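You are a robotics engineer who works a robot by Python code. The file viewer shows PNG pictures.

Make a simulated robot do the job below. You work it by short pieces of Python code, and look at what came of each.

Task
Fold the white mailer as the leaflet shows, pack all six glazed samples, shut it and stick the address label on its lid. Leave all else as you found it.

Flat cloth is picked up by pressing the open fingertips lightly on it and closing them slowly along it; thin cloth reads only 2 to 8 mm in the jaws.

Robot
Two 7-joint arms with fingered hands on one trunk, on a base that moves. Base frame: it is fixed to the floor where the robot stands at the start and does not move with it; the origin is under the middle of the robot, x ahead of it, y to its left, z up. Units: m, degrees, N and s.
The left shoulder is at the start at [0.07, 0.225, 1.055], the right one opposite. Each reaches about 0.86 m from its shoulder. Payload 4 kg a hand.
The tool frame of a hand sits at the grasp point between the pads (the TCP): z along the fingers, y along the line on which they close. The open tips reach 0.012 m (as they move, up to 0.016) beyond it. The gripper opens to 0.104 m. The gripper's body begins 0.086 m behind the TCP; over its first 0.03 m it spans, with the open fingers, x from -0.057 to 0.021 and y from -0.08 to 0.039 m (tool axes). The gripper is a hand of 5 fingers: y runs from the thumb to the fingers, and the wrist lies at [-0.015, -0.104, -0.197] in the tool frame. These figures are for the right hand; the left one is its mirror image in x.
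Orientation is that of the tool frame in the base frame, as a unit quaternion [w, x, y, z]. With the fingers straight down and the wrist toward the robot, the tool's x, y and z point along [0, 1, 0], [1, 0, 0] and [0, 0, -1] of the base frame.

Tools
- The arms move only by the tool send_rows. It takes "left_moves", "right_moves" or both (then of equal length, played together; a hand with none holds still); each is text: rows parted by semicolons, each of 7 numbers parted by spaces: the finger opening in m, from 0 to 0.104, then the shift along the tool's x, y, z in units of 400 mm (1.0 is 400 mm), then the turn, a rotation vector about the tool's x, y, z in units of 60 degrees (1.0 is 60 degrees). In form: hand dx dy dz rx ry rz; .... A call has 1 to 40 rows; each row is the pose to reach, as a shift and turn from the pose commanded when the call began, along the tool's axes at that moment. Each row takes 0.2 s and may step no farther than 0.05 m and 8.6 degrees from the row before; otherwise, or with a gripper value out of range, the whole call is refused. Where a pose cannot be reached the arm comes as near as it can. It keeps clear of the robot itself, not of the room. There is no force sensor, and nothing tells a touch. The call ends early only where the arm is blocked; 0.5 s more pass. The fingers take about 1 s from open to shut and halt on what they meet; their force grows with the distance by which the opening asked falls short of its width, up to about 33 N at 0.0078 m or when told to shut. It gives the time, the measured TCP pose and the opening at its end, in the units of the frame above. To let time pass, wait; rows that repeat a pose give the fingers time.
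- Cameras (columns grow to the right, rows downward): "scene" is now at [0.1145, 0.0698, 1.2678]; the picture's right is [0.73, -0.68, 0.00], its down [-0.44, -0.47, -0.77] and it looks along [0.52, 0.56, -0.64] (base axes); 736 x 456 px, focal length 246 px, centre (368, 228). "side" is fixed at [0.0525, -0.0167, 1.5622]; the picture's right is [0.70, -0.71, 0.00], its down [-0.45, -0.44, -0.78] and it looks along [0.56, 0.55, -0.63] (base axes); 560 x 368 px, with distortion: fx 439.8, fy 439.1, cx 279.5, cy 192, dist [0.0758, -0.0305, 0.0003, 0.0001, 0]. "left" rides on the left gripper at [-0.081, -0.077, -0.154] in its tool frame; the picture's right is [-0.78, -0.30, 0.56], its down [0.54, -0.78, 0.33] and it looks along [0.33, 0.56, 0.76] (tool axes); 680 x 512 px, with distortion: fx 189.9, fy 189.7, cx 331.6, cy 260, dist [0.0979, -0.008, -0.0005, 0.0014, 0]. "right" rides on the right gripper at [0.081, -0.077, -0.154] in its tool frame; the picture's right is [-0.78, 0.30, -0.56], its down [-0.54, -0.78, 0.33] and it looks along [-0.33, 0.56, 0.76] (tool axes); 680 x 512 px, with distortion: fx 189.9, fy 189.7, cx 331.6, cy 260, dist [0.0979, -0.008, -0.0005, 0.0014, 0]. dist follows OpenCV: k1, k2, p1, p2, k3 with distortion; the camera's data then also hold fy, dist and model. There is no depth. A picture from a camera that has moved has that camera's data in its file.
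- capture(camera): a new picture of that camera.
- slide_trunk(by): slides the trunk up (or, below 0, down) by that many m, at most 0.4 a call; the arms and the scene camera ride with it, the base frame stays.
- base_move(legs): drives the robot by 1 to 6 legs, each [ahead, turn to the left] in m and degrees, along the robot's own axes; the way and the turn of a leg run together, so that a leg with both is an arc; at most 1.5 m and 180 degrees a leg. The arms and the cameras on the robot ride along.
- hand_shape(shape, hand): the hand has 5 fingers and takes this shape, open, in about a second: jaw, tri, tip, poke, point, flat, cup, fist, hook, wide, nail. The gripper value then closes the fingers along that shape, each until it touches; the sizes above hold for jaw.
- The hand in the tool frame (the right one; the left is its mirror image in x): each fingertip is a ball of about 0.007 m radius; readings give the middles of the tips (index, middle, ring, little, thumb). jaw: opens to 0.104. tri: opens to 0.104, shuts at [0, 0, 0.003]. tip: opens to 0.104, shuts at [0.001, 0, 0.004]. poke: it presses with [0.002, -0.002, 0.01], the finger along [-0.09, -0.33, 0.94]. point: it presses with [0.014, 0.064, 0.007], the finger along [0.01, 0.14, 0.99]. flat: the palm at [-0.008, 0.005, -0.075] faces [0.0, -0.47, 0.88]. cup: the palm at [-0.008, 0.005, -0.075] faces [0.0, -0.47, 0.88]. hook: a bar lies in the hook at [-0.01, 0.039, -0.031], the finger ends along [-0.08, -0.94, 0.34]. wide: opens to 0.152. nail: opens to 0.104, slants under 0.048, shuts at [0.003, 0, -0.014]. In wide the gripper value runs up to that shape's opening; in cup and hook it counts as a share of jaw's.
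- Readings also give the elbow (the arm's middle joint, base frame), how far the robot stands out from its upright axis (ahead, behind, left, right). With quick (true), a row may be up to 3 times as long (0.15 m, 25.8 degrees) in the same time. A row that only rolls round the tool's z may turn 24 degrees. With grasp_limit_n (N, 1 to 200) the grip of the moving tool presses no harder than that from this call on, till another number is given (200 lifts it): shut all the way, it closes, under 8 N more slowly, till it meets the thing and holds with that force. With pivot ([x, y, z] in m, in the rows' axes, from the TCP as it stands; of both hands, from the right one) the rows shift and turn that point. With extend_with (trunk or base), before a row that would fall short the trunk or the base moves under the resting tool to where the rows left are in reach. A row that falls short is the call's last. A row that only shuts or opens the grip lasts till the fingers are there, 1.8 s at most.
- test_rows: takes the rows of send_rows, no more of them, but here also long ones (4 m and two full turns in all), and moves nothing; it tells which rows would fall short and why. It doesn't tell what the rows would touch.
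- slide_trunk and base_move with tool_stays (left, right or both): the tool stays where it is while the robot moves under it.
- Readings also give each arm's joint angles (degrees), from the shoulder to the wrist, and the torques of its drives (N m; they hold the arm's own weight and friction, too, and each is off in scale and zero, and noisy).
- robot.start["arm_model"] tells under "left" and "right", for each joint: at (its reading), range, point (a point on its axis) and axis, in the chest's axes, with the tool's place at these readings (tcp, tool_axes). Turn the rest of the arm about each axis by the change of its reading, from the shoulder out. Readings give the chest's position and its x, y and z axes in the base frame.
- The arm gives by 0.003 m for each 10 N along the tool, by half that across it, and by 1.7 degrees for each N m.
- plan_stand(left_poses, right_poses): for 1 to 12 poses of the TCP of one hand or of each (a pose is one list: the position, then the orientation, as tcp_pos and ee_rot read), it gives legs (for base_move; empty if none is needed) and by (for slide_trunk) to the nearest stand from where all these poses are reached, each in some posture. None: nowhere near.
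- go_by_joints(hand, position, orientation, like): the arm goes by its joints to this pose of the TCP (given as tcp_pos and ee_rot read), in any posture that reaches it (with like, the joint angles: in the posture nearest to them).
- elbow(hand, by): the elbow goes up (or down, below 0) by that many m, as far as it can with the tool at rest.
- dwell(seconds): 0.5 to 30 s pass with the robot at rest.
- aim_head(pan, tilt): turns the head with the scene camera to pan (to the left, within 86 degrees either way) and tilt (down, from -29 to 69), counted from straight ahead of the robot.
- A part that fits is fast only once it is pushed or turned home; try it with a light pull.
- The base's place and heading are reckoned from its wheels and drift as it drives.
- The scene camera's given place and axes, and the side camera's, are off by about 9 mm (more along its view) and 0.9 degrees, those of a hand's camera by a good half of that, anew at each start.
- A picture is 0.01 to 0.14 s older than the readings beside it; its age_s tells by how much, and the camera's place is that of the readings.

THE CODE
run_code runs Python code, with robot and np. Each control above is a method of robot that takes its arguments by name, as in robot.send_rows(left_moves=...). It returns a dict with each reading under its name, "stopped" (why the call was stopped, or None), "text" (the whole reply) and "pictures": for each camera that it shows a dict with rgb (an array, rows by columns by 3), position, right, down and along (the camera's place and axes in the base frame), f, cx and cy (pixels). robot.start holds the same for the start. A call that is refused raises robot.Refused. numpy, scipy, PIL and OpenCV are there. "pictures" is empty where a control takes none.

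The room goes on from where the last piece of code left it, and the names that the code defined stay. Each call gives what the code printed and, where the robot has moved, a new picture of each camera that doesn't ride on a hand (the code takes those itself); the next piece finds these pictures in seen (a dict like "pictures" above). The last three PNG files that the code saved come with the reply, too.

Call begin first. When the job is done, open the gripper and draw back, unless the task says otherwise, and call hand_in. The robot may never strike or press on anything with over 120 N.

Request:
begin()

```text
The code runs in /workdir/runs/start0.
t: 0.0
left_tcp_pos: [0.4164, 0.4474, 1.0678]
left_ee_rot: [0.001, 0.707, 0.707, 0.0]
left_finger_gap: 0.1036
left_shape: jaw
left_fingertips: [[-0.0059, 0.059, 0.0032], [0.0104, 0.0592, 0.0038], [0.0275, 0.0596, -0.0001], [0.0429, 0.0564, -0.0189], [-0.0004, -0.0595, 0.0019]]
left_joint angles: [3.0, 90.9, 37.5, 110.5, 91.9, -93.0, 21.0]
left_joint torques: [8.78, 12.79, 7.47, -2.22, -0.28, 0.58, 0.18]
left_elbow: [0.0845, 0.556, 1.0714]
right_tcp_pos: [0.4408, 0.0242, 1.0158]
right_ee_rot: [0.001, 0.707, 0.707, 0.001]
right_finger_gap: 0.1035
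right_shape: jaw
right_fingertips: [[0.0064, 0.0585, 0.0026], [-0.0113, 0.0589, 0.0041], [-0.0287, 0.0588, -0.0005], [-0.0426, 0.0563, -0.0187], [-0.0003, -0.0593, 0.0018]]
right_joint angles: [106.7, 15.1, -76.2, 112.8, -105.4, 104.7, -86.7]
right_joint torques: [20.23, 1.3, 7.63, -1.97, -1.11, 0.08, 0.05]
right_elbow: [0.3819, -0.2903, 1.1533]
trunk travel left (down, up): [-0.55, 0.39]
robot x, y, heading: [0.0005, -0.0007, 0.1]
stands out: [0.516, 0.27, 0.618, 0.355]
chest position: [0.0009, -0.0002, 1.054]
chest axes: [[1.0, 0.0, -0.0001], [0.0, 1.0, -0.0002], [0.0001, 0.0002, 1.0]]
head pan, tilt: [47.3, 40.1]
at 0 s; pictures: scene, side
```

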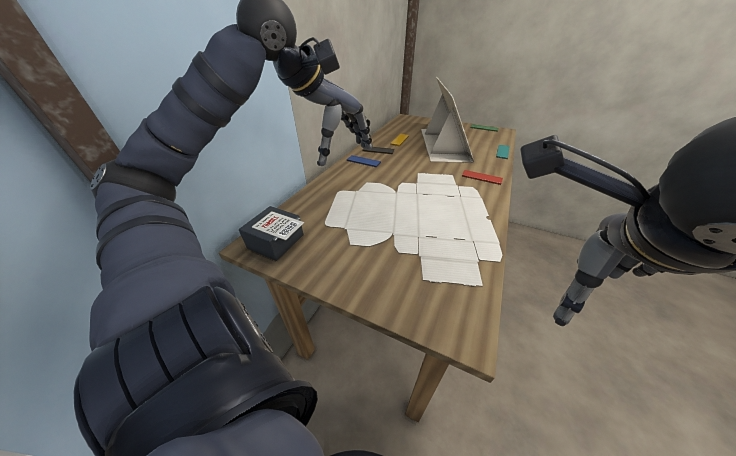

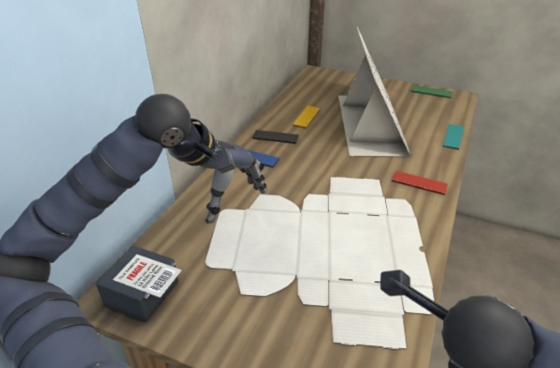

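```python
from PIL import Image
import cv2, json
print(robot.start.keys())
print(robot.start['text'][:300])
print(robot.start['arm_model'])
for k,p in robot.start['pictures'].items():
    print(k,{a:b for a,b in p.items() if a!='rgb'})
def save(p,name,scale=2,crop=None):
    im=p['rgb'] if isinstance(p,dict) else p
    im=np.array(im)
    if crop: im=im[crop[1]:crop[3],crop[0]:crop[2]]
    im=cv2.resize(im,None,fx=scale,fy=scale,interpolation=cv2.INTER_CUBIC)
    Image.fromarray(im).save(name)
save(robot.start['pictures']['scene'],'a.png',3,(200,60,560,400))
save(robot.start['pictures']['side'],'b.png',2.5)
```

```text
dict_keys(['stopped', 'text', 't', 'left_tcp_pos', 'left_ee_rot', 'left_finger_gap', 'left_shape', 'left_fingertips', 'left_joint angles', 'left_joint torques', 'left_elbow', 'right_tcp_pos', 'right_ee_rot', 'right_finger_gap', 'right_shape', 'right_fingertips', 'right_joint angles', 'right_joint torques', 'right_elbow', 'trunk travel left (down, up)', 'robot x, y, heading', 'stands out', 'chest position', 'chest axes', 'head pan, tilt', 'pictures', 'arm_model'])
t: 0.0
left_tcp_pos: [0.4164, 0.4474, 1.0678]
left_ee_rot: [0.001, 0.707, 0.707, 0.0]
left_finger_gap: 0.1036
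left_shape: jaw
left_fingertips: [[-0.0059, 0.059, 0.0032], [0.0104, 0.0592, 0.0038], [0.0275, 0.0596, -0.0001], [0.0429, 0.0564, -0.0189], [-0.0004, -0.0595, 0.0019]]
left_joint angles: [3.
{'left': {'at': [3.01, 90.9, 37.5, 110.47, 91.93, -93.01, 21.02], 'range': [[-66.0, 170.0], [-23.0, 147.0], [-147.0, 147.0], [2.0, 144.0], [-164.0, 164.0], [-115.0, 115.0], [-172.0, 172.0]], 'point': [[0.0699, 0.1548, 0.0001], [0.0699, 0.2248, 0.0001], [0.0698, 0.3238, 0.0017], [0.0848, 0.5546, 0.0183], [0.1608, 0.5376, 0.083], [0.311, 0.462, 0.2101], [0.3441, 0.462, 0.1662]], 'axis': [[0.0, -1.0, -0.0002], [0.9986, 0.0, 0.0526], [0.0008, -0.9999, -0.0159], [0.6496, 0.0126, -0.7601], [-0.7125, 0.3587, -0.603], [-0.2868, -0.9333, -0.2162], [-0.602, 0.0, 0.7985]], 'slides': [False, False, False, False, False, False, False], 'tcp': [0.4155, 0.447, 0.0129], 'tool_axes': [[0.0005, 1.0, 0.0003], [1.0, -0.0005, 0.0002], [0.0002, 0.0003, -1.0]]}, 'right': {'at': [106.71, 15.14, -76.24, 112.8, -105.36, 104.73, -86.72], 'range': [[-66.0, 170.0], [-23.0, 147.0], [-147.0, 147.0], [2.0, 144.0], [-164.0, 164.0], [-115.0, 115.0], [-172.0, 172.0]], 'point': [[0.0699, -0.1552, 0.0], [0.0699, -0.2252, 0.0], [0.1614, -0.2511, 0.0275], [0.3784, -0.2927, 0.0976], [0.3772, -0.1945, 0.122], [0.3357, 0.0091, 0.1578], [0.3688, 0.0091, 0.1139]], 'axis': [[0.0, -1.0, -0.0002], [0.2876, 0.0002, -0.9578], [0.9245, -0.2613, 0.2775], [-0.3389, -0.2299, 0.9123], [-0.1973, 0.9655, 0.17], [-0.7973, -0.0572, -0.6009], [0.6019, 0.0002, -0.7986]], 'slides': [False, False, False, False, False, False, False], 'tcp': [0.4401, 0.0241, -0.0395], 'tool_axes': [[-0.0001, 1.0, 0.0002], [1.0, 0.0001, 0.0001], [0.0001, 0.0002, -1.0]]}}
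scene {'position': array([0.1145, 0.0698, 1.2678]), 'right': array([ 0.7344, -0.6788,  0.    ]), 'down': array([-0.437 , -0.4729, -0.7651]), 'along': array([ 0.5194,  0.5619, -0.6439]), 'f': 245.6, 'cx': 368.0, 'cy': 228.0, 'age_s': 0.021}
right {'position': array([0.3631, 0.1045, 1.1706]), 'right': array([ 0.2958, -0.7758,  0.5573]), 'down': array([-0.7764, -0.5352, -0.3328]), 'along': array([ 0.5565, -0.3342, -0.7607]), 'f': 189.9, 'cx': 331.6, 'cy': 260.0, 'fy': 189.7, 'dist': array([ 0.0979, -0.008 , -0.0005,  0.0014,  0.    ]), 'model': 'radial', 'age_s': 0.019}
left {'position': array([0.3384, 0.3669, 1.2219]), 'right': array([-0.2969, -0.7763, -0.556 ]), 'down': array([-0.7764,  0.5352, -0.3329]), 'along': array([ 0.556 ,  0.3328, -0.7617]), 'f': 189.9, 'cx': 331.6, 'cy': 260.0, 'fy': 189.7, 'dist': array([ 0.0979, -0.008 , -0.0005,  0.0014,  0.    ]), 'model': 'radial', 'age_s': 0.023}
side {'position': array([ 0.0525, -0.0167,  1.5622]), 'right': array([ 0.6997, -0.7145,  0.    ]), 'down': array([-0.4475, -0.4382, -0.7796]), 'along': array([ 0.557 ,  0.5454, -0.6263]), 'f': 439.8, 'cx': 279.5, 'cy': 192.0, 'fy': 439.1, 'dist': array([ 0.0758, -0.0305,  0.0003,  0.0001,  0.    ]), 'model': 'radial', 'age_s': 0.11}
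at 0 s; pictures: a.png, b.png
```

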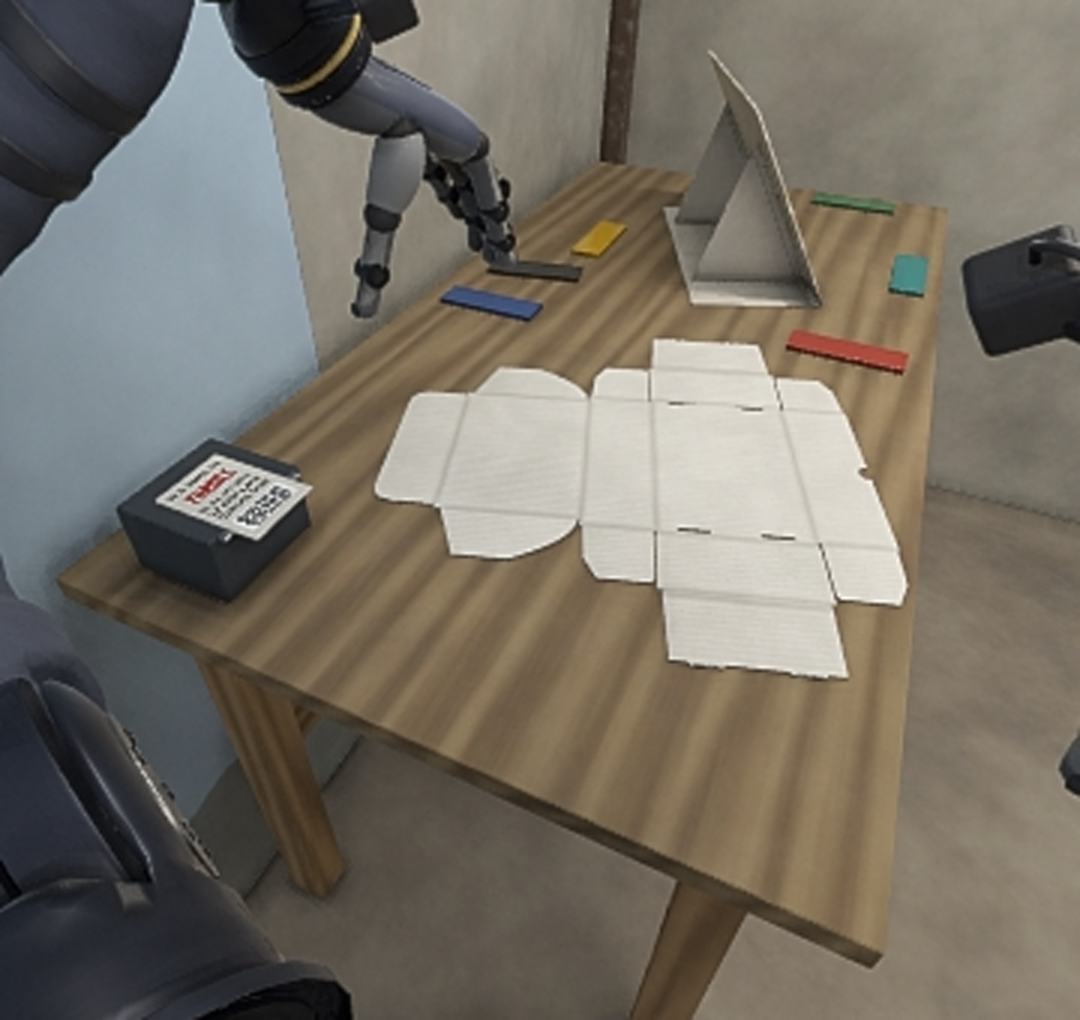

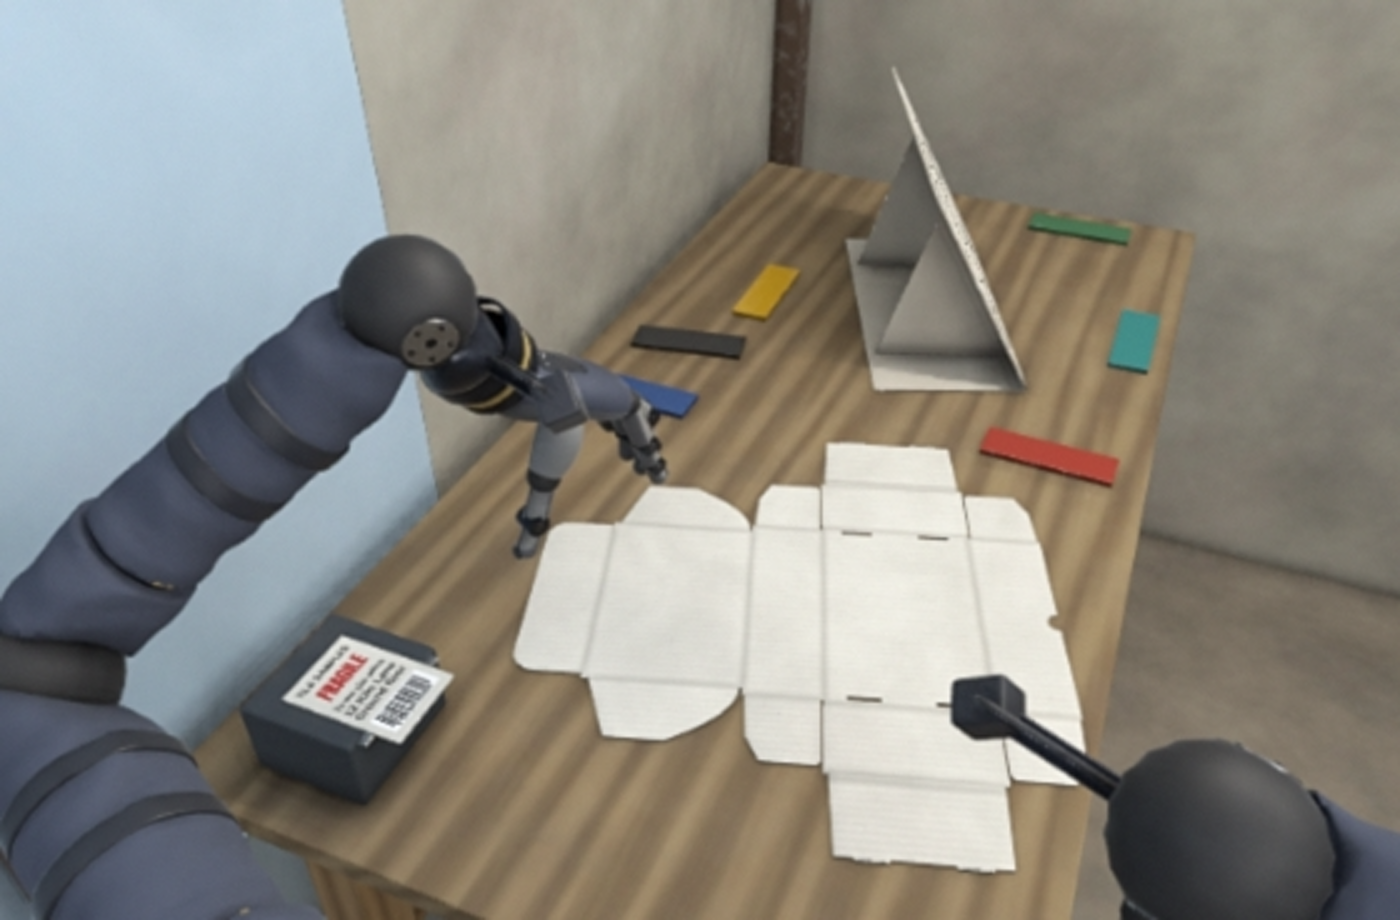

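```python
from scipy.spatial.transform import Rotation as Rot
np.set_printoptions(precision=4,suppress=True,linewidth=160)
def ray(p,u,v):
    fx=p['f']; fy=p.get('fy',fx)
    if 'dist' in p and p['dist'] is not None:
        K=np.array([[fx,0,p['cx']],[0,fy,p['cy']],[0,0,1.]])
        x,y=cv2.undistortPointsIter(np.array([[[u,v]]],float),K,np.array(p['dist'],float),None,None,(cv2.TERM_CRITERIA_COUNT|cv2.TERM_CRITERIA_EPS,100,1e-9))[0,0]
    else:
        x=(u-p['cx'])/fx; y=(v-p['cy'])/fy
    d=np.array(p['along'])+x*np.array(p['right'])+y*np.array(p['down'])
    return np.array(p['position']),d/np.linalg.norm(d)
def onz(p,u,v,z):
    o,d=ray(p,u,v); return o+d*(z-o[2])/d[2]
def proj(p,X):
    X=np.atleast_2d(np.array(X,float))-np.array(p['position'])
    zz=X@np.array(p['along']); x=X@np.array(p['right'])/zz; y=X@np.array(p['down'])/zz
    if 'dist' in p and p['dist'] is not None:
        k1,k2,p1,p2,k3=p['dist']; r2=x*x+y*y; s=1+k1*r2+k2*r2**2+k3*r2**3
        x,y=x*s+2*p1*x*y+p2*(r2+2*x*x), y*s+p1*(r2+2*y*y)+2*p2*x*y
    return np.stack([p['cx']+p['f']*x,p['cy']+p.get('fy',p['f'])*y],-1)
def tri(obs):
    A=np.zeros((3,3));b=np.zeros(3);rs=[]
    for p,u,v in obs:
        o,d=ray(p,u,v);M=np.eye(3)-np.outer(d,d);A+=M;b+=M@o;rs.append((o,M))
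    X=np.linalg.solve(A,b)
    return X,[round(float(np.linalg.norm(M@(X-o))),4) for o,M in rs]
S=robot.start['pictures']
def A(x,y): return (S['scene'],200+(x+.5)/3-.5,60+(y+.5)/3-.5)
def B(x,y): return (S['side'],(x+.5)/2.5-.5,(y+.5)/2.5-.5)
for n,a,b in [('m1',(670,659),(834,855)),('m2',(847,677),(1015,870)),('m3',(654,340),(826,443)),('m4',(758,344),(948,449)),('tfar',(947,208),(1195,233)),('tfar2',(602,164),(770,164)),('lid',(451,553),(602,736))]:
    print(n,tri([A(*a),B(*b)]))
save(S['left'],'a.png',1.6);save(S['right'],'b.png',1.6)
```

```text
m1 (array([0.5126, 0.2768, 0.7277]), [0.0019, 0.0019])
m2 (array([0.5976, 0.1566, 0.7437]), [0.0001, 0.0001])
m3 (array([0.895 , 0.6056, 0.787 ]), [0.0041, 0.0041])
m4 (array([0.9775, 0.4942, 0.7936]), [0.0052, 0.0052])
tfar (array([1.6503, 0.5295, 0.8135]), [0.007, 0.007])
tfar2 (array([1.4152, 1.1599, 0.8084]), [0.0067, 0.0067])
lid (array([0.4333, 0.4848, 0.7688]), [0.0052, 0.0052])
at 0 s; pictures: a.png, b.png
```

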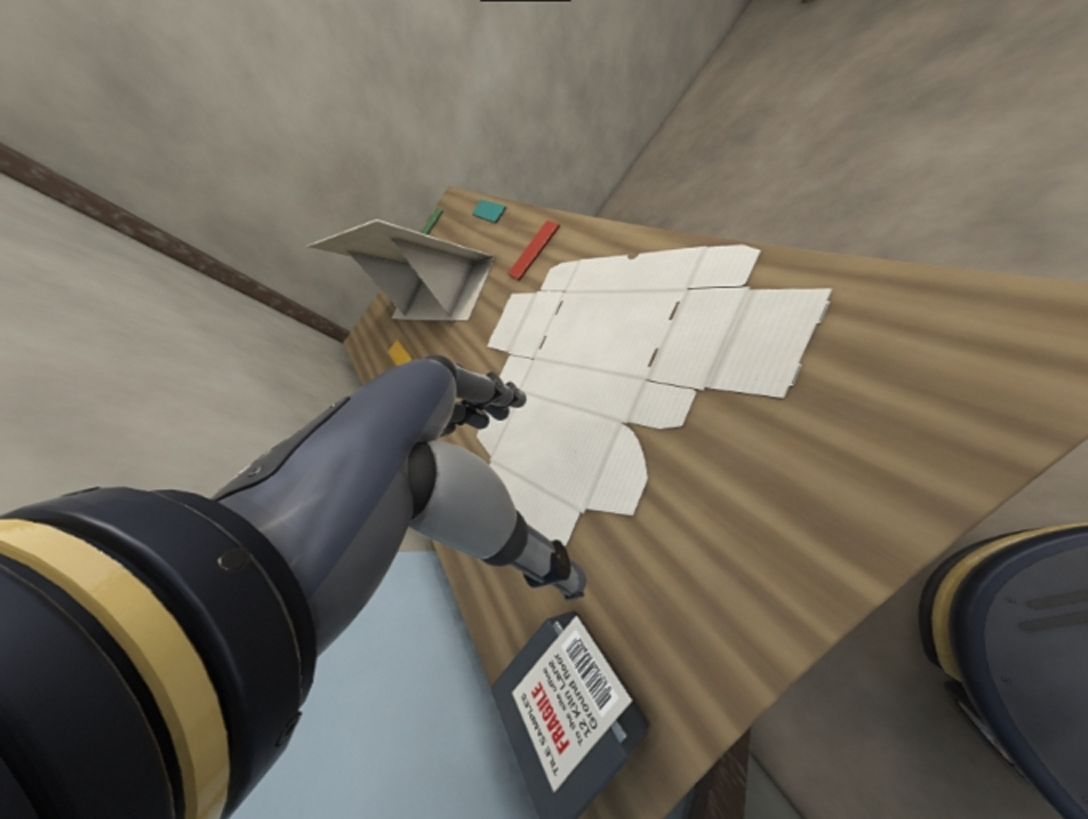

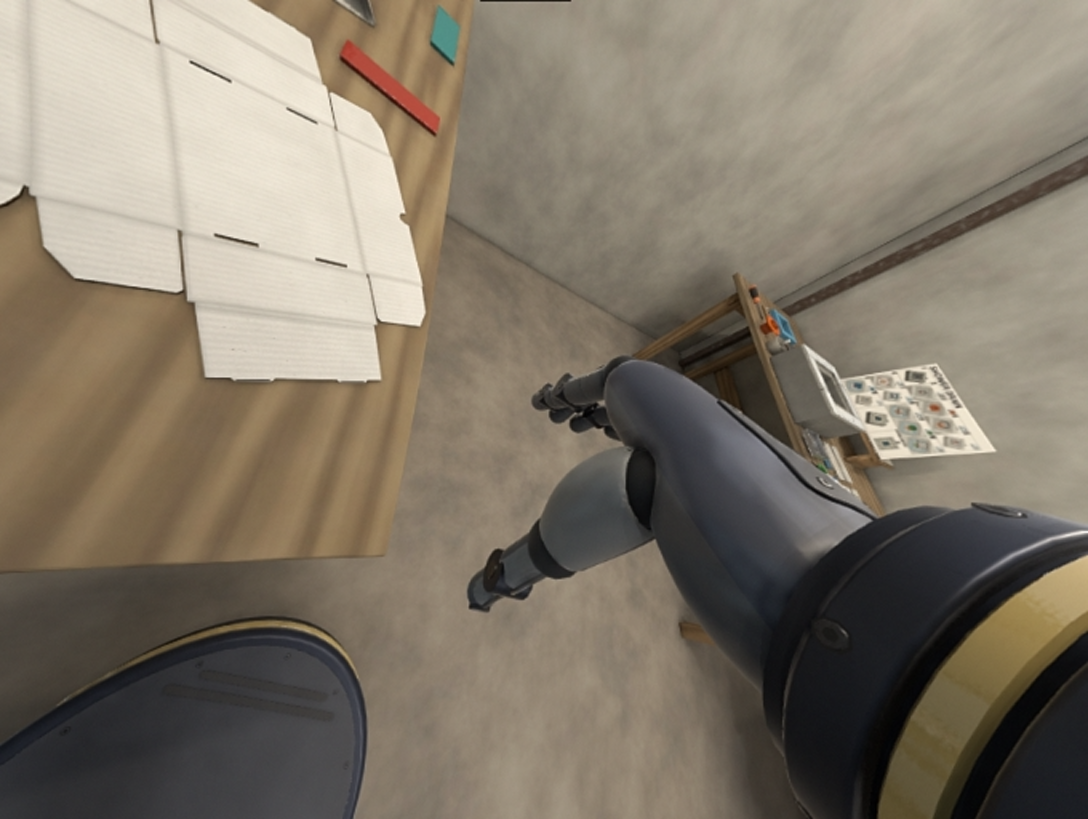

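```python
def L(x,y): return (S['left'],(x+.5)/1.6-.5,(y+.5)/1.6-.5)
def R(x,y): return (S['right'],(x+.5)/1.6-.5,(y+.5)/1.6-.5)
print(tri([L(785,397),R(205,377)]), tri([L(831,290),R(381,381)]), tri([L(632,256),R(404,217)]))
print(tri([L(785,397),R(205,377),A(670,659),B(834,855)]), tri([L(831,290),R(381,381),A(847,677),B(1015,870)]))
print(tri([R(386,555),A(880,955)]))
def topview(p,z,x0,x1,y0,y1,res=0.001,ang=0,org=(0,0)):
    # image up = +x (rotated by ang), left=+y
    xs=np.arange(x1,x0,-res); ys=np.arange(y1,y0,-res)
    X,Y=np.meshgrid(xs,ys,indexing='ij')
    c,s=np.cos(np.radians(ang)),np.sin(np.radians(ang))
    P=np.stack([org[0]+c*X-s*Y,org[1]+s*X+c*Y,np.full_like(X,z)],-1).reshape(-1,3)
    uv=proj(p,P).astype(np.float32)
    D=P-np.array(p['position']); zz=D@np.array(p['along'])
    bad=(zz<=0.02)|(np.linalg.norm(D,axis=1)>zz*3.0)
    uv[bad]=-10
    uv=uv.reshape(X.shape+(2,))
    return cv2.remap(np.ascontiguousarray(p['rgb']),uv[...,0],uv[...,1],cv2.INTER_CUBIC)
def grid(im,x0,x1,y0,y1,res,step=0.1):
    im=im.copy()
    for x in np.arange(np.ceil(x0/step-1e-6)*step,x1,step):
        r=int(round((x1-x)/res)); 
        ov=im.copy(); cv2.line(ov,(0,r),(im.shape[1],r),(0,255,255),1); im=cv2.addWeighted(ov,.35,im,.65,0); cv2.putText(im,'%.2f'%x,(2,r-2),0,0.42,(255,255,0),1)
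    for y in np.arange(np.ceil(y0/step-1e-6)*step,y1,step):
        c=int(round((y1-y)/res)); 
        ov=im.copy(); cv2.line(ov,(c,0),(c,im.shape[0]),(0,255,255),1); im=cv2.addWeighted(ov,.35,im,.65,0); cv2.putText(im,'%.2f'%y,(c+2,12),0,0.42,(255,255,0),1)
    return im
for n,f in [('side','a.png'),('scene','b.png')]:
    im=topview(S[n],0.76,0,1.9,-0.2,1.4,0.002); Image.fromarray(grid(im,0,1.9,-0.2,1.4,0.002)).save(f)
```

```text
(array([0.4714, 0.2532, 0.7901]), [0.0017, 0.0017]) (array([0.5628, 0.1444, 0.78  ]), [0.0019, 0.0019]) (array([0.8261, 0.2592, 0.7828]), [0.0003, 0.0003])
(array([0.4722, 0.2536, 0.7898]), [0.0012, 0.0024, 0.0048, 0.0057]) (array([0.5617, 0.1469, 0.7863]), [0.0003, 0.0048, 0.0039, 0.0062])
(array([0.3885, 0.0359, 0.7831]), [0.0024, 0.0024])
at 0 s; pictures: a.png, b.png
```

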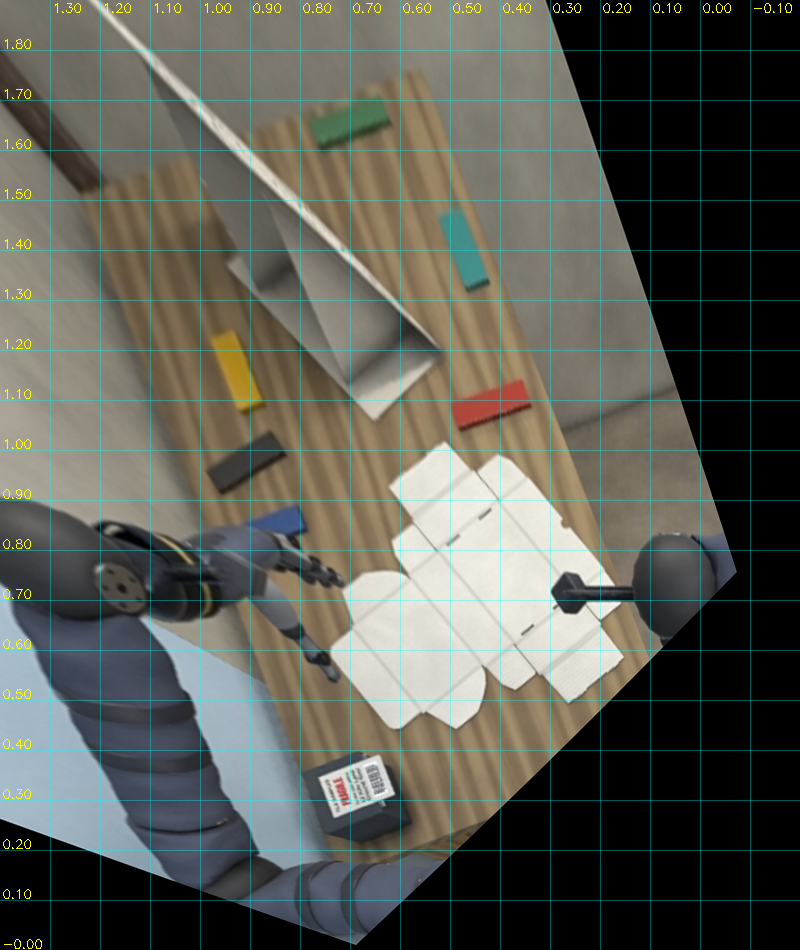

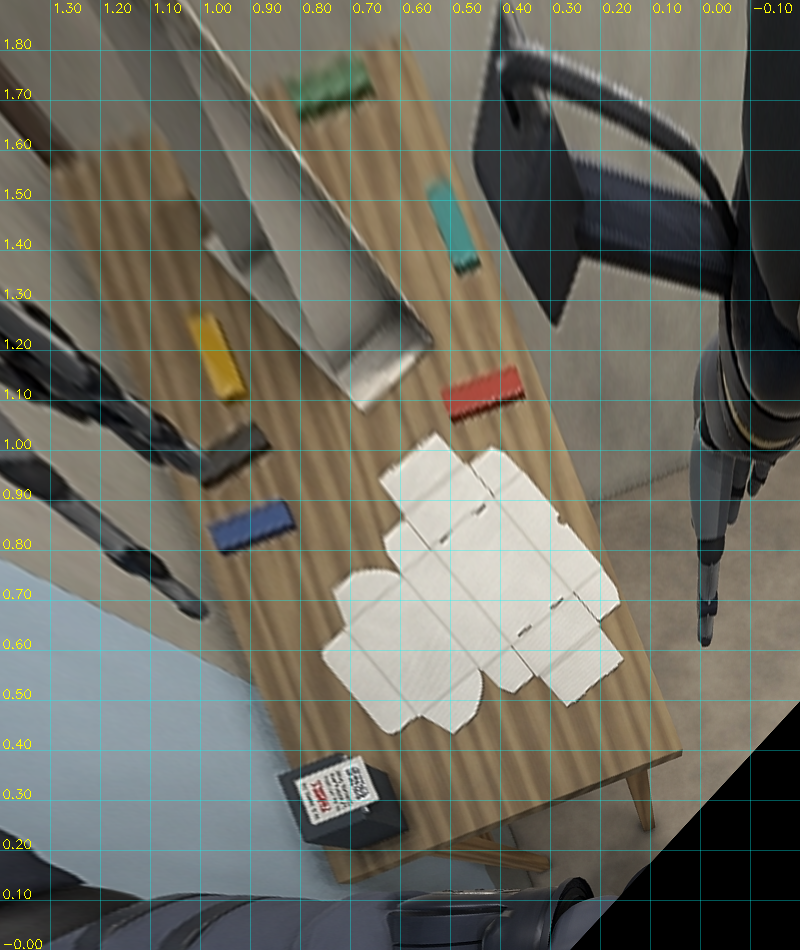

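```python
ims=[]
looks={}
for pan,tilt in [(0,35),(-60,35),(-86,55),(0,69)]:
    r=robot.aim_head(pan=pan,tilt=tilt)
    p=robot.capture(camera='scene')['pictures']['scene']; looks[(pan,tilt)]=p
    ims.append(p['rgb'])
Image.fromarray(np.vstack([np.hstack(ims[:2]),np.hstack(ims[2:])])).save('a.png')
im=topview(S['right'],0.0,-0.6,2.0,-1.6,1.0,0.003); Image.fromarray(grid(im,-0.6,2.0,-1.6,1.0,0.003,0.2)).save('b.png')
print(r['text'])
```

```text
t: 6.5
left_tcp_pos: [0.4164, 0.4474, 1.0678]
left_ee_rot: [0.001, 0.707, 0.707, 0.0]
left_finger_gap: 0.1036
left_shape: jaw
left_fingertips: [[-0.0059, 0.059, 0.0032], [0.0104, 0.0592, 0.0038], [0.0275, 0.0596, -0.0001], [0.0429, 0.0564, -0.0189], [-0.0004, -0.0595, 0.0019]]
left_joint angles: [3.0, 90.9, 37.5, 110.5, 91.9, -93.0, 21.0]
left_joint torques: [8.84, 12.74, 7.55, -2.17, -0.26, 0.57, 0.19]
left_elbow: [0.0845, 0.556, 1.0714]
right_tcp_pos: [0.4408, 0.0242, 1.0158]
right_ee_rot: [0.001, 0.707, 0.707, 0.001]
right_finger_gap: 0.1035
right_shape: jaw
right_fingertips: [[0.0064, 0.0585, 0.0026], [-0.0113, 0.0589, 0.0041], [-0.0287, 0.0588, -0.0005], [-0.0426, 0.0563, -0.0187], [-0.0003, -0.0593, 0.0018]]
right_joint angles: [106.7, 15.1, -76.2, 112.8, -105.4, 104.7, -86.7]
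right_joint torques: [20.06, 0.82, 7.9, -1.78, -1.09, -0.01, 0.0]
right_elbow: [0.3819, -0.2903, 1.1533]
trunk travel left (down, up): [-0.55, 0.39]
robot x, y, heading: [0.0005, -0.0007, 0.1]
stands out: [0.516, 0.27, 0.618, 0.355]
chest position: [0.0008, -0.0002, 1.054]
chest axes: [[1.0, 0.0, -0.0001], [0.0, 1.0, -0.0002], [0.0001, 0.0002, 1.0]]
head pan, tilt: [0.0, 68.7]
at 7 s; pictures: scene, side, a.png, b.png
```

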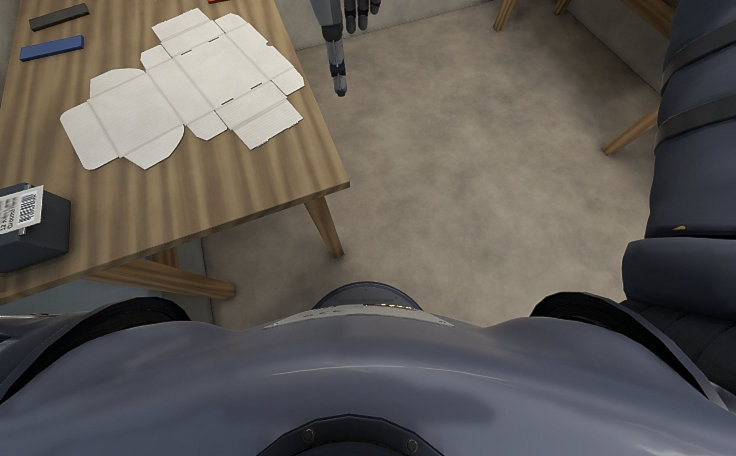

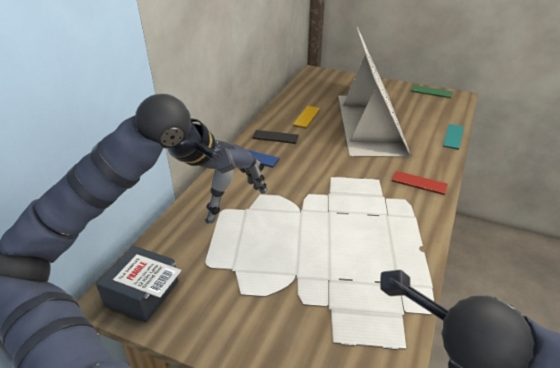

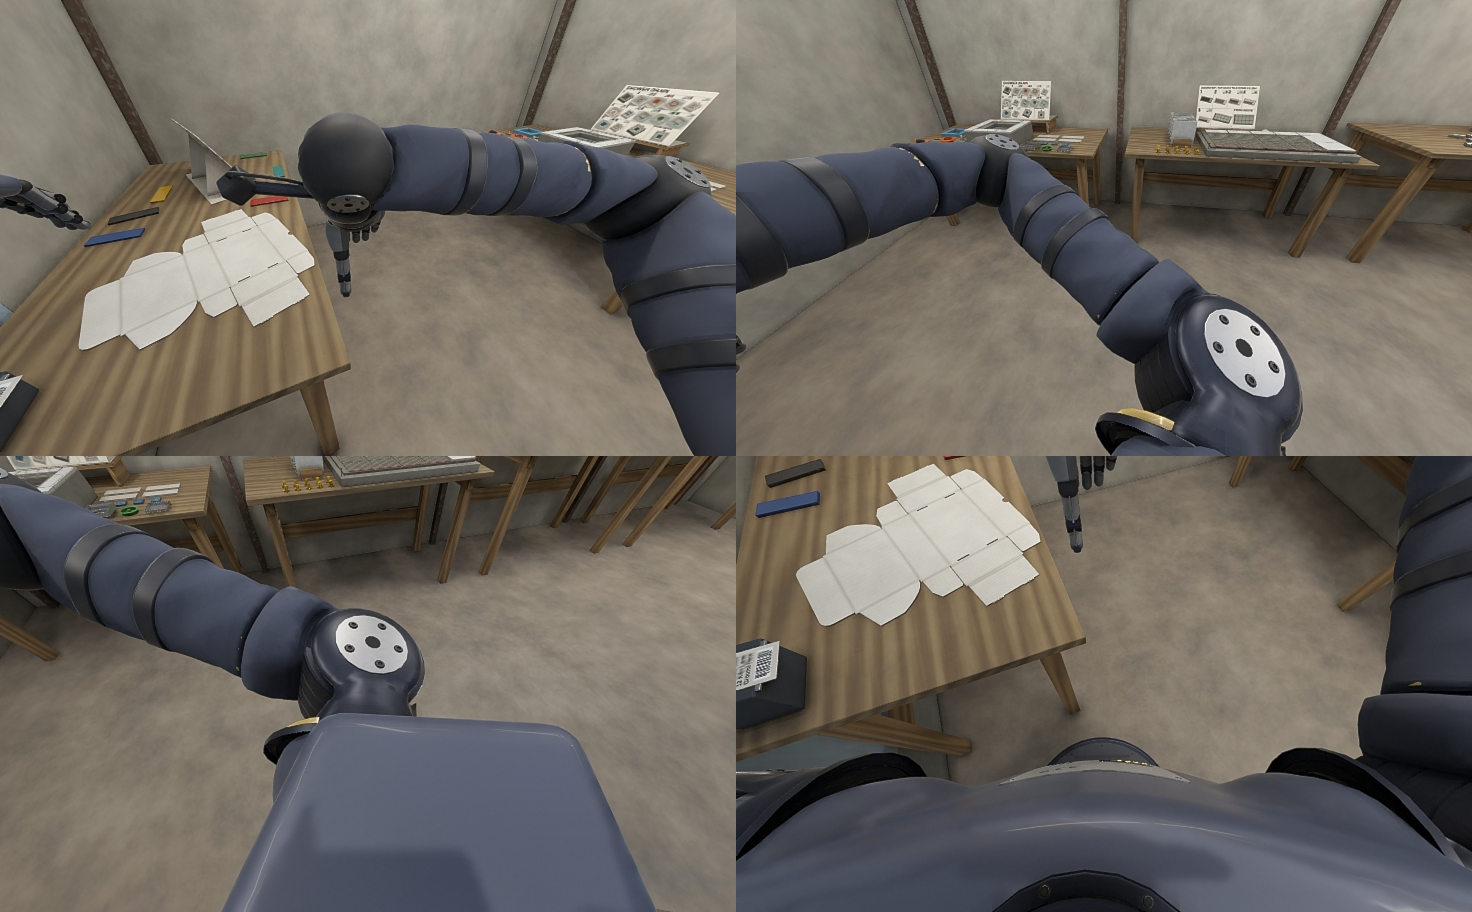

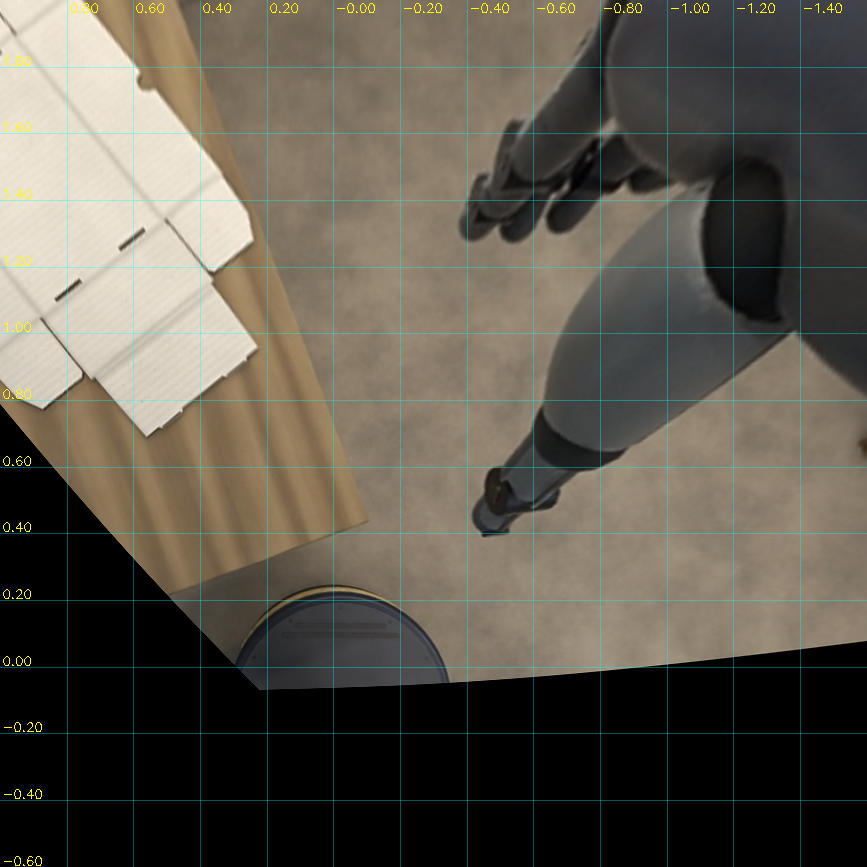

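```python
r=robot.slide_trunk(by=0.2)
r=robot.base_move(legs=[[0,-50],[0.65,0],[0,71.5],[0.85,0],[0,90]])
print(r['text'])
r=robot.aim_head(pan=0,tilt=35)
```

```text
t: 26.6
left_tcp_pos: [0.6348, 0.0294, 1.2679]
left_ee_rot: [0.0, -0.189, 0.982, 0.0]
left_finger_gap: 0.1036
left_shape: jaw
left_fingertips: [[-0.0059, 0.059, 0.0032], [0.0104, 0.0592, 0.0038], [0.0275, 0.0596, -0.0001], [0.0429, 0.0564, -0.0189], [-0.0004, -0.0595, 0.0019]]
left_joint angles: [1.7, 91.0, 38.9, 110.3, 92.0, -93.0, 21.0]
left_joint torques: [8.32, 13.16, 7.48, -2.14, -0.26, 0.53, 0.19]
left_elbow: [0.6606, -0.3164, 1.2732]
right_tcp_pos: [1.0184, 0.2098, 1.2145]
right_ee_rot: [0.0, -0.19, 0.982, 0.001]
right_finger_gap: 0.1035
right_shape: jaw
right_fingertips: [[0.0064, 0.0585, 0.0026], [-0.0113, 0.0589, 0.0041], [-0.0287, 0.0588, -0.0005], [-0.0426, 0.0563, -0.0187], [-0.0003, -0.0593, 0.0018]]
right_joint angles: [106.9, 15.1, -76.3, 112.7, -105.1, 104.7, -86.7]
right_joint torques: [20.13, 1.46, 7.58, -2.0, -1.12, 0.01, 0.01]
right_elbow: [1.3375, 0.2699, 1.3515]
trunk travel left (down, up): [-0.749, 0.191]
robot x, y, heading: [1.2013, -0.1907, 112.0]
stands out: [0.516, 0.27, 0.617, 0.355]
chest position: [1.2057, -0.1895, 1.2535]
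chest axes: [[-0.3726, 0.928, -0.0003], [-0.928, -0.3726, 0.0001], [0.0, 0.0003, 1.0]]
head pan, tilt: [0.0, 68.7]
at 28 s; pictures: scene, side
```

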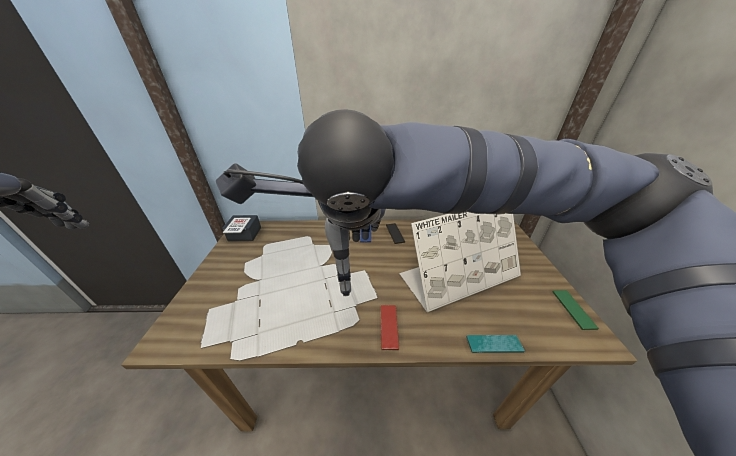

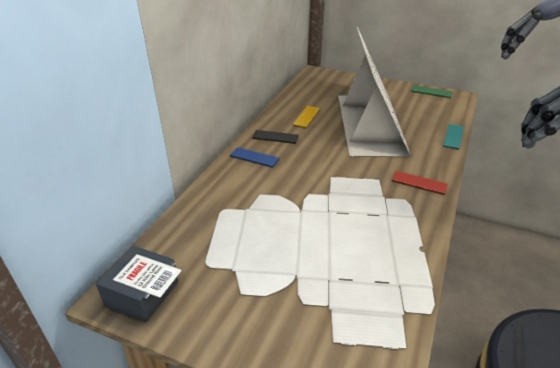

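```python
from scipy.optimize import least_squares
AM=robot.start['arm_model']
def q2R(q): return Rot.from_quat([q[1],q[2],q[3],q[0]]).as_matrix()
def R2q(R):
    q=Rot.from_matrix(R).as_quat(); return [float(q[3]),float(q[0]),float(q[1]),float(q[2])]
def rot(ax,deg):
    ax=np.array(ax,float); return Rot.from_rotvec(ax/np.linalg.norm(ax)*np.radians(deg)).as_matrix()
def fk(h,q,full=False):
    m=AM[h]; R=np.eye(3); t=np.zeros(3); pts=[]; axs=[]
    for i in range(7):
        p=np.array(m['point'][i]); a=np.array(m['axis'][i])
        pts.append(R@p+t); axs.append(R@a)
        Ri=rot(a,q[i]-m['at'][i]); ti=p-Ri@p
        t=R@ti+t; R=R@Ri
    P=R@np.array(m['tcp'])+t; RR=R@np.array(m['tool_axes']).T
    return (P,RR,np.array(pts),np.array(axs)) if full else (P,RR)
ST={}
CMD={}
def upd(r,reset=()):
    for k,v in r.items():
        if k not in('pictures','text'): ST[k]=v
    for h in reset:
        CMD[h]=[np.array(r[h+'_tcp_pos'],float),q2R(r[h+'_ee_rot'])]
    return r
BOTH=('left','right')
r=robot.dwell(seconds=0.5); upd(r,BOTH)
GAP={'left':0.104,'right':0.104}
def chest(): return np.array(ST['chest position']),np.array(ST['chest axes']).T
for h in BOTH:
    c,Rc=chest(); P,RR=fk(h,ST[h+'_joint angles']); print(h,Rc@P+c,CMD[h][0],np.degrees(Rot.from_matrix((Rc@RR).T@CMD[h][1]).magnitude()))
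    P,RR,pts,axs=fk(h,np.zeros(7),True); print(P,RR,pts,axs,sep='\n')
p=seen['scene']; save(p,'a.png',4,(390,195,540,325))
ZT=0.785
for uv in [(123,365),(634,363),(429,311),(520,277)]: print(onz(p,*uv,ZT))
im=topview(p,ZT,-0.1,0.9,-0.1,1.6,0.0015,ang=111.5,org=(1.70,0.55)); Image.fromarray(grid(im,-0.1,0.9,-0.1,1.6,0.0015)).save('b.png')
```

```text
left [0.6356 0.0295 1.2672] [0.6347 0.0296 1.2679] 0.08332843932141039
[ 0.0347  0.21   -0.8604]
[[ 0.      0.7986 -0.6018]
 [ 1.      0.0001  0.0002]
 [ 0.0002 -0.6018 -0.7986]]
[[ 0.0699  0.1548  0.0001]
 [ 0.0699  0.2248  0.0001]
 [ 0.0699  0.2248 -0.0989]
 [ 0.0899  0.2249 -0.3299]
 [ 0.0699  0.2249 -0.4292]
 [ 0.0699  0.225  -0.64  ]
 [ 0.0699  0.225  -0.695 ]]
[[ 0.     -1.     -0.0002]
 [ 1.      0.      0.0001]
 [-0.0001 -0.0002  1.    ]
 [-0.     -0.9999 -0.0002]
 [-0.0001 -0.0002  1.    ]
 [ 0.0001 -1.     -0.0003]
 [ 0.     -0.0003  1.    ]]
right [1.0196 0.2094 1.2145] [1.0185 0.2098 1.2145] 0.1133355822340129
[ 0.0347 -0.2102 -0.8604]
[[ 0.0002  0.7987 -0.6018]
 [ 1.     -0.0001  0.0002]
 [ 0.     -0.6018 -0.7987]]
[[ 0.0699 -0.1552  0.    ]
 [ 0.0699 -0.2252 -0.    ]
 [ 0.0699 -0.2252 -0.099 ]
 [ 0.0899 -0.2252 -0.33  ]
 [ 0.0699 -0.2253 -0.4291]
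 [ 0.07   -0.2252 -0.64  ]
 [ 0.0701 -0.2252 -0.695 ]]
[[ 0.     -1.     -0.0002]
 [-1.      0.     -0.0001]
 [ 0.      0.0001 -1.    ]
 [-0.0001 -1.     -0.0001]
 [ 0.      0.0001 -1.    ]
 [-0.0002 -1.      0.    ]
 [ 0.0001  0.     -1.    ]]
[0.4064 0.0105 0.785 ]
[1.702  0.5343 0.785 ]
[1.1491 0.4938 0.785 ]
[1.4433 0.7754 0.785 ]
at 29 s; pictures: scene, side, a.png, b.png
```

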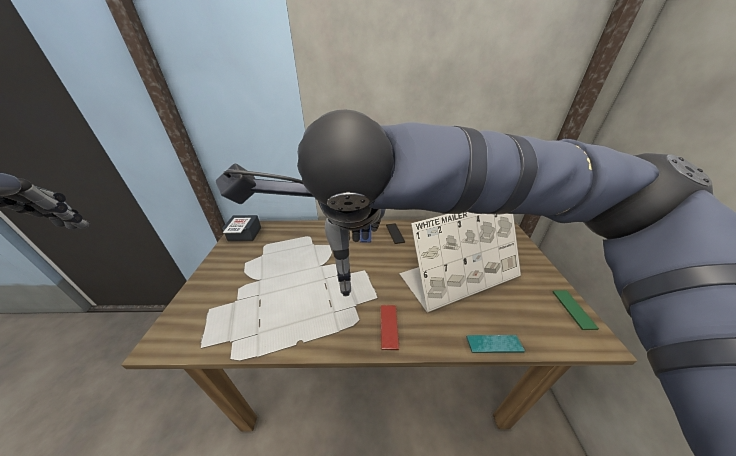

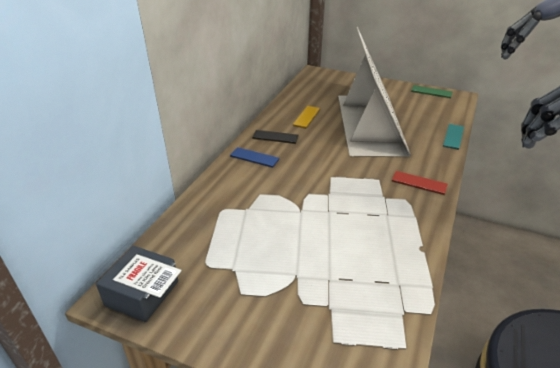

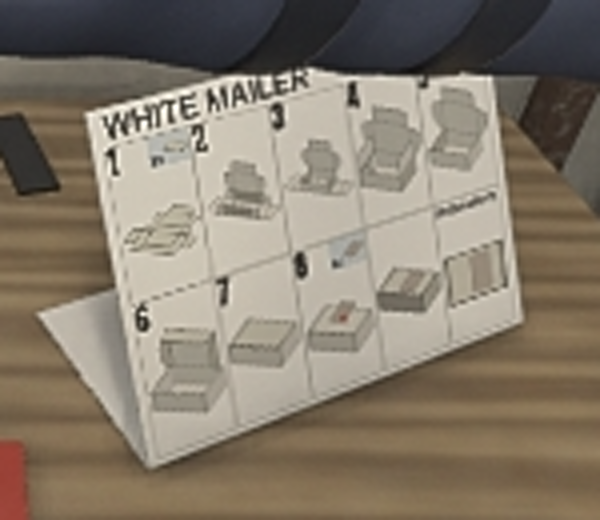

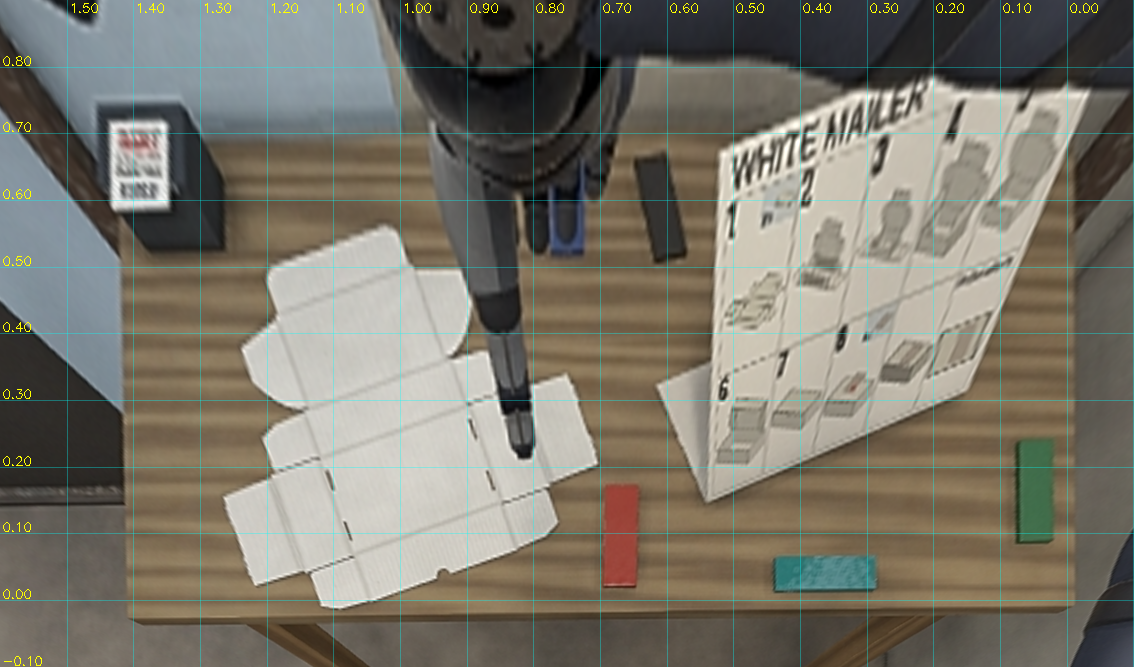

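```python
from scipy.spatial.transform import Slerp
def rowstr(h,poses):
    P0,R0=CMD[h]; out=[]
    for P,Rr,g in poses:
        d=R0.T@(np.array(P)-P0)/0.4; rv=np.degrees(Rot.from_matrix(R0.T@Rr).as_rotvec())/60
        out.append(' '.join(['%.4f'%g]+['%.5f'%x for x in list(d)+list(rv)]))
    return ';'.join(out)
def interp(a,b,n):
    rv=Rot.from_matrix(a[1].T@b[1]).as_rotvec()
    return [(a[0]+(b[0]-a[0])*k/n, a[1]@Rot.from_rotvec(rv*k/n).as_matrix(), a[2]+(b[2]-a[2])*k/n) for k in range(1,n+1)]
def nsteps(a,b,step,astep):
    return max(1,int(np.ceil(np.linalg.norm(b[0]-a[0])/step-1e-6)),int(np.ceil(np.degrees(Rot.from_matrix(a[1].T@b[1]).magnitude())/astep-1e-6)))
def meas(h): return np.array(ST[h+'_tcp_pos']),q2R(ST[h+'_ee_rot'])
def err(h):
    P,Rr=meas(h); return P-CMD[h][0], np.degrees(Rot.from_matrix(Rr@CMD[h][1].T).as_rotvec())
def expand(way,step,astep):
    hs=list(way); n=len(way[hs[0]]); cur={h:(CMD[h][0],CMD[h][1],GAP[h]) for h in hs}; rows={h:[] for h in hs}
    for i in range(n):
        nxt={}
        for h in hs:
            w=way[h][i]
            if w is None: w=(None,)
            w=tuple(w)+(None,)*(3-len(w))
            nxt[h]=(cur[h][0] if w[0] is None else np.array(w[0],float), cur[h][1] if w[1] is None else w[1], cur[h][2] if w[2] is None else w[2])
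        k=max(nsteps(cur[h],nxt[h],step,astep) for h in hs)
        for h in hs: rows[h]+=interp(cur[h],nxt[h],k)
        cur=nxt
    return rows
def go(left=None,right=None,step=0.03,astep=7,quiet=False,**kw):
    way={h:w for h,w in(('left',left),('right',right)) if w is not None}
    rows=expand(way,step,astep); n=len(next(iter(rows.values())))
    for i in range(0,n,40):
        args={h+'_moves':rowstr(h,rows[h][i:i+40]) for h in rows}
        r=robot.send_rows(**args,**kw); upd(r)
        for h in rows:
            last=rows[h][i:i+40][-1]; CMD[h]=[last[0].copy(),last[1].copy()]; GAP[h]=last[2]
        if r['stopped']:
            print('STOPPED',r['stopped']); print(r['text'][:600]); upd(r,list(rows)); raise RuntimeError('stopped')
    if not quiet:
        for h in rows:
            e,a=err(h); print(h,'err mm',np.round(e*1000,1),'deg',np.round(a,1),'gap',ST[h+'_finger_gap'],'q',ST[h+'_joint angles'])
    return r
def test(left=None,right=None,step=0.1,astep=20):
    way={h:w for h,w in(('left',left),('right',right)) if w is not None}
    rows=expand(way,step,astep)
    r=robot.test_rows(**{h+'_moves':rowstr(h,rows[h][:40]) for h in rows}); print(r['text'])
def cam(n):
    r=robot.capture(camera=n); return r['pictures'][n]
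def ik_all(h,P,Rr,ch=None,n=24):
    """analytic-ish: numeric from several seeds; returns list of (q, elbow world)"""
    c,Rc=ch or chest(); Pl=Rc.T@(np.array(P)-c); Rl=Rc.T@Rr
    rg=np.array(AM[h]['range']); out=[]; rng=np.random.default_rng(0)
    for k in range(n):
        q=rg[:,0]+(rg[:,1]-rg[:,0])*(0.2+0.6*rng.random(7))
        q,ok=ik(h,Pl,Rl,q)
        if ok: out.append((q,Rc@fk(h,q,True)[2][3]+c))
    return out
def ik(h,Pl,Rl,q,iters=60,null=0.0):
    rg=np.array(AM[h]['range']); q=np.array(q,float)
    for it in range(iters):
        P,RR,pts,axs=fk(h,q,True)
        e=np.r_[Pl-P,0.3*Rot.from_matrix(Rl@RR.T).as_rotvec()]
        if np.linalg.norm(e)<3e-4: return q,True
        J=np.vstack([np.cross(axs,P-pts).T,0.3*axs.T])
        dq=J.T@np.linalg.solve(J@J.T+1e-3*np.eye(6),e)
        dq=np.degrees(dq); m=np.abs(dq).max()
        if m>20: dq*=20/m
        q=np.clip(q+dq,rg[:,0]+2,rg[:,1]-2)
    return q,False
def margin(h,q):
    rg=np.array(AM[h]['range']); return float(np.minimum(q-rg[:,0],rg[:,1]-q).min())
CAMT={}
for h in BOTH:
    p=cam(h); P,Rr=meas(h)
    CAMT[h]=(Rr.T@(p['position']-P), Rr.T@np.array([p['right'],p['down'],p['along']]).T)
print(CAMT)
def Rdown(yaw): # fingers down, tool y toward heading yaw
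    return rot([0,0,1],yaw)@np.array([[0,1,0],[1,0,0],[0,0,-1.]]).T
LB0=np.array([1.149,0.494,ZT]); LB1=np.array([1.443,0.775,ZT])
lu=(LB1-LB0)/np.linalg.norm(LB1-LB0); lb=np.array([-lu[1],lu[0],0])
# leaflet tilt from the top-left corner
o,d=ray(seen['scene'],390+87/4,195+112/4); t=((LB0-o)@lu)/(d@lu); TL=o+t*d; print(TL,(TL-LB0)@lb,TL[2]-ZT)
o,d=ray(S['side'],893/2.5,68/2.5); print(tri([(S['side'],893/2.5,68/2.5),(seen['scene'],390+87/4,195+112/4)]))
```

```text
{'left': (array([-0.0825, -0.0768, -0.1532]), array([[-0.7758,  0.5362,  0.3325],
       [-0.2978, -0.7759,  0.5562],
       [ 0.5562,  0.3324,  0.7617]])), 'right': (array([ 0.0804, -0.0775, -0.1564]), array([[-0.7752, -0.5361, -0.3341],
       [ 0.298 , -0.7768,  0.5548],
       [-0.5569,  0.3305,  0.762 ]]))}
[1.0369 0.6113 1.0339] 0.16219390103962528 0.24887816340309687
(array([1.0384, 0.6226, 1.1112]), [0.0708, 0.0708])
at 29 s; pictures: none, as the robot has not moved
```

```python
tl=np.radians(33); lv=lb*np.sin(tl)+np.array([0,0,np.cos(tl)]); ln=np.cross(lu,lv)
print(ln)
LC=(LB0+LB1)/2+lv*0.15
def cam_pose(h,cpos,along,roll):
    along=np.array(along,float); along/=np.linalg.norm(along)
    rt=np.cross(along,[0,0,1.]); rt/=np.linalg.norm(rt); dn=np.cross(along,rt)
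    Rc=rot(along,roll)@np.array([rt,dn,along]).T
    Rr=Rc@CAMT[h][1].T
    return np.array(cpos)-Rr@CAMT[h][0],Rr
HANDPTS=np.array([[0.006,0.066,0.01],[-0.045,0.064,0.005],[0,-0.068,0.01],[-0.058,0.074,-0.05],[0.024,0.074,-0.05],[0,-0.1,-0.2],[0.1,-0.08,-0.15]])
def handpts(h,P,Rr):
    pts=HANDPTS*np.array([1 if h=='right' else -1,1,1]); return P+pts@Rr.T
for roll in range(-90,91,30):
    al=-ln+np.array([0,0,-0.4]); P,Rr=cam_pose('right',LC+ln*0.23+lv*0.02,al,roll)
    hp=handpts('right',P,Rr); sol=ik_all('right',P,Rr,n=8)
    print(roll,P,Rr[:,2],Rr[:,1],((hp-LC)@ln).min().round(3),hp[:,2].min().round(3),len(sol),max([margin('right',s[0]) for s in sol]+[0]))
```

```text
[ 0.5795 -0.6063  0.5446]
-90 [1.3045 0.6757 0.9104] [ 0.1771  0.293  -0.9396] [-0.97   -0.1093 -0.2171] -0.018 0.885 0 0
-60 [1.3093 0.6627 0.899 ] [-0.0094  0.021  -0.9997] [-0.9671  0.2539  0.0143] -0.015 0.888 0 0
-30 [1.306 0.647 0.891] [-0.287  -0.1586 -0.9447] [-0.7733  0.6204  0.1306] -0.009 0.873 0 0
0 [1.2953 0.6328 0.8885] [-0.5814 -0.1977 -0.7893] [-0.4405  0.8921  0.1008] -0.002 0.864 0 0
30 [1.2801 0.624  0.8921] [-0.8136 -0.0859 -0.575 ] [-0.0578  0.9961 -0.0672] 0.004 0.848 4 8.788199160211377
60 [1.2645 0.6229 0.901 ] [-0.9216  0.147  -0.3593] [ 0.2721  0.9045 -0.3284] 0.007 0.839 8 39.35012525734854
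90 [1.2527 0.6297 0.9126] [-0.8762  0.4384 -0.2001] [ 0.461   0.6419 -0.6127] 0.008 0.833 8 36.54889613108169
at 29 s; pictures: none, as the robot has not moved
```

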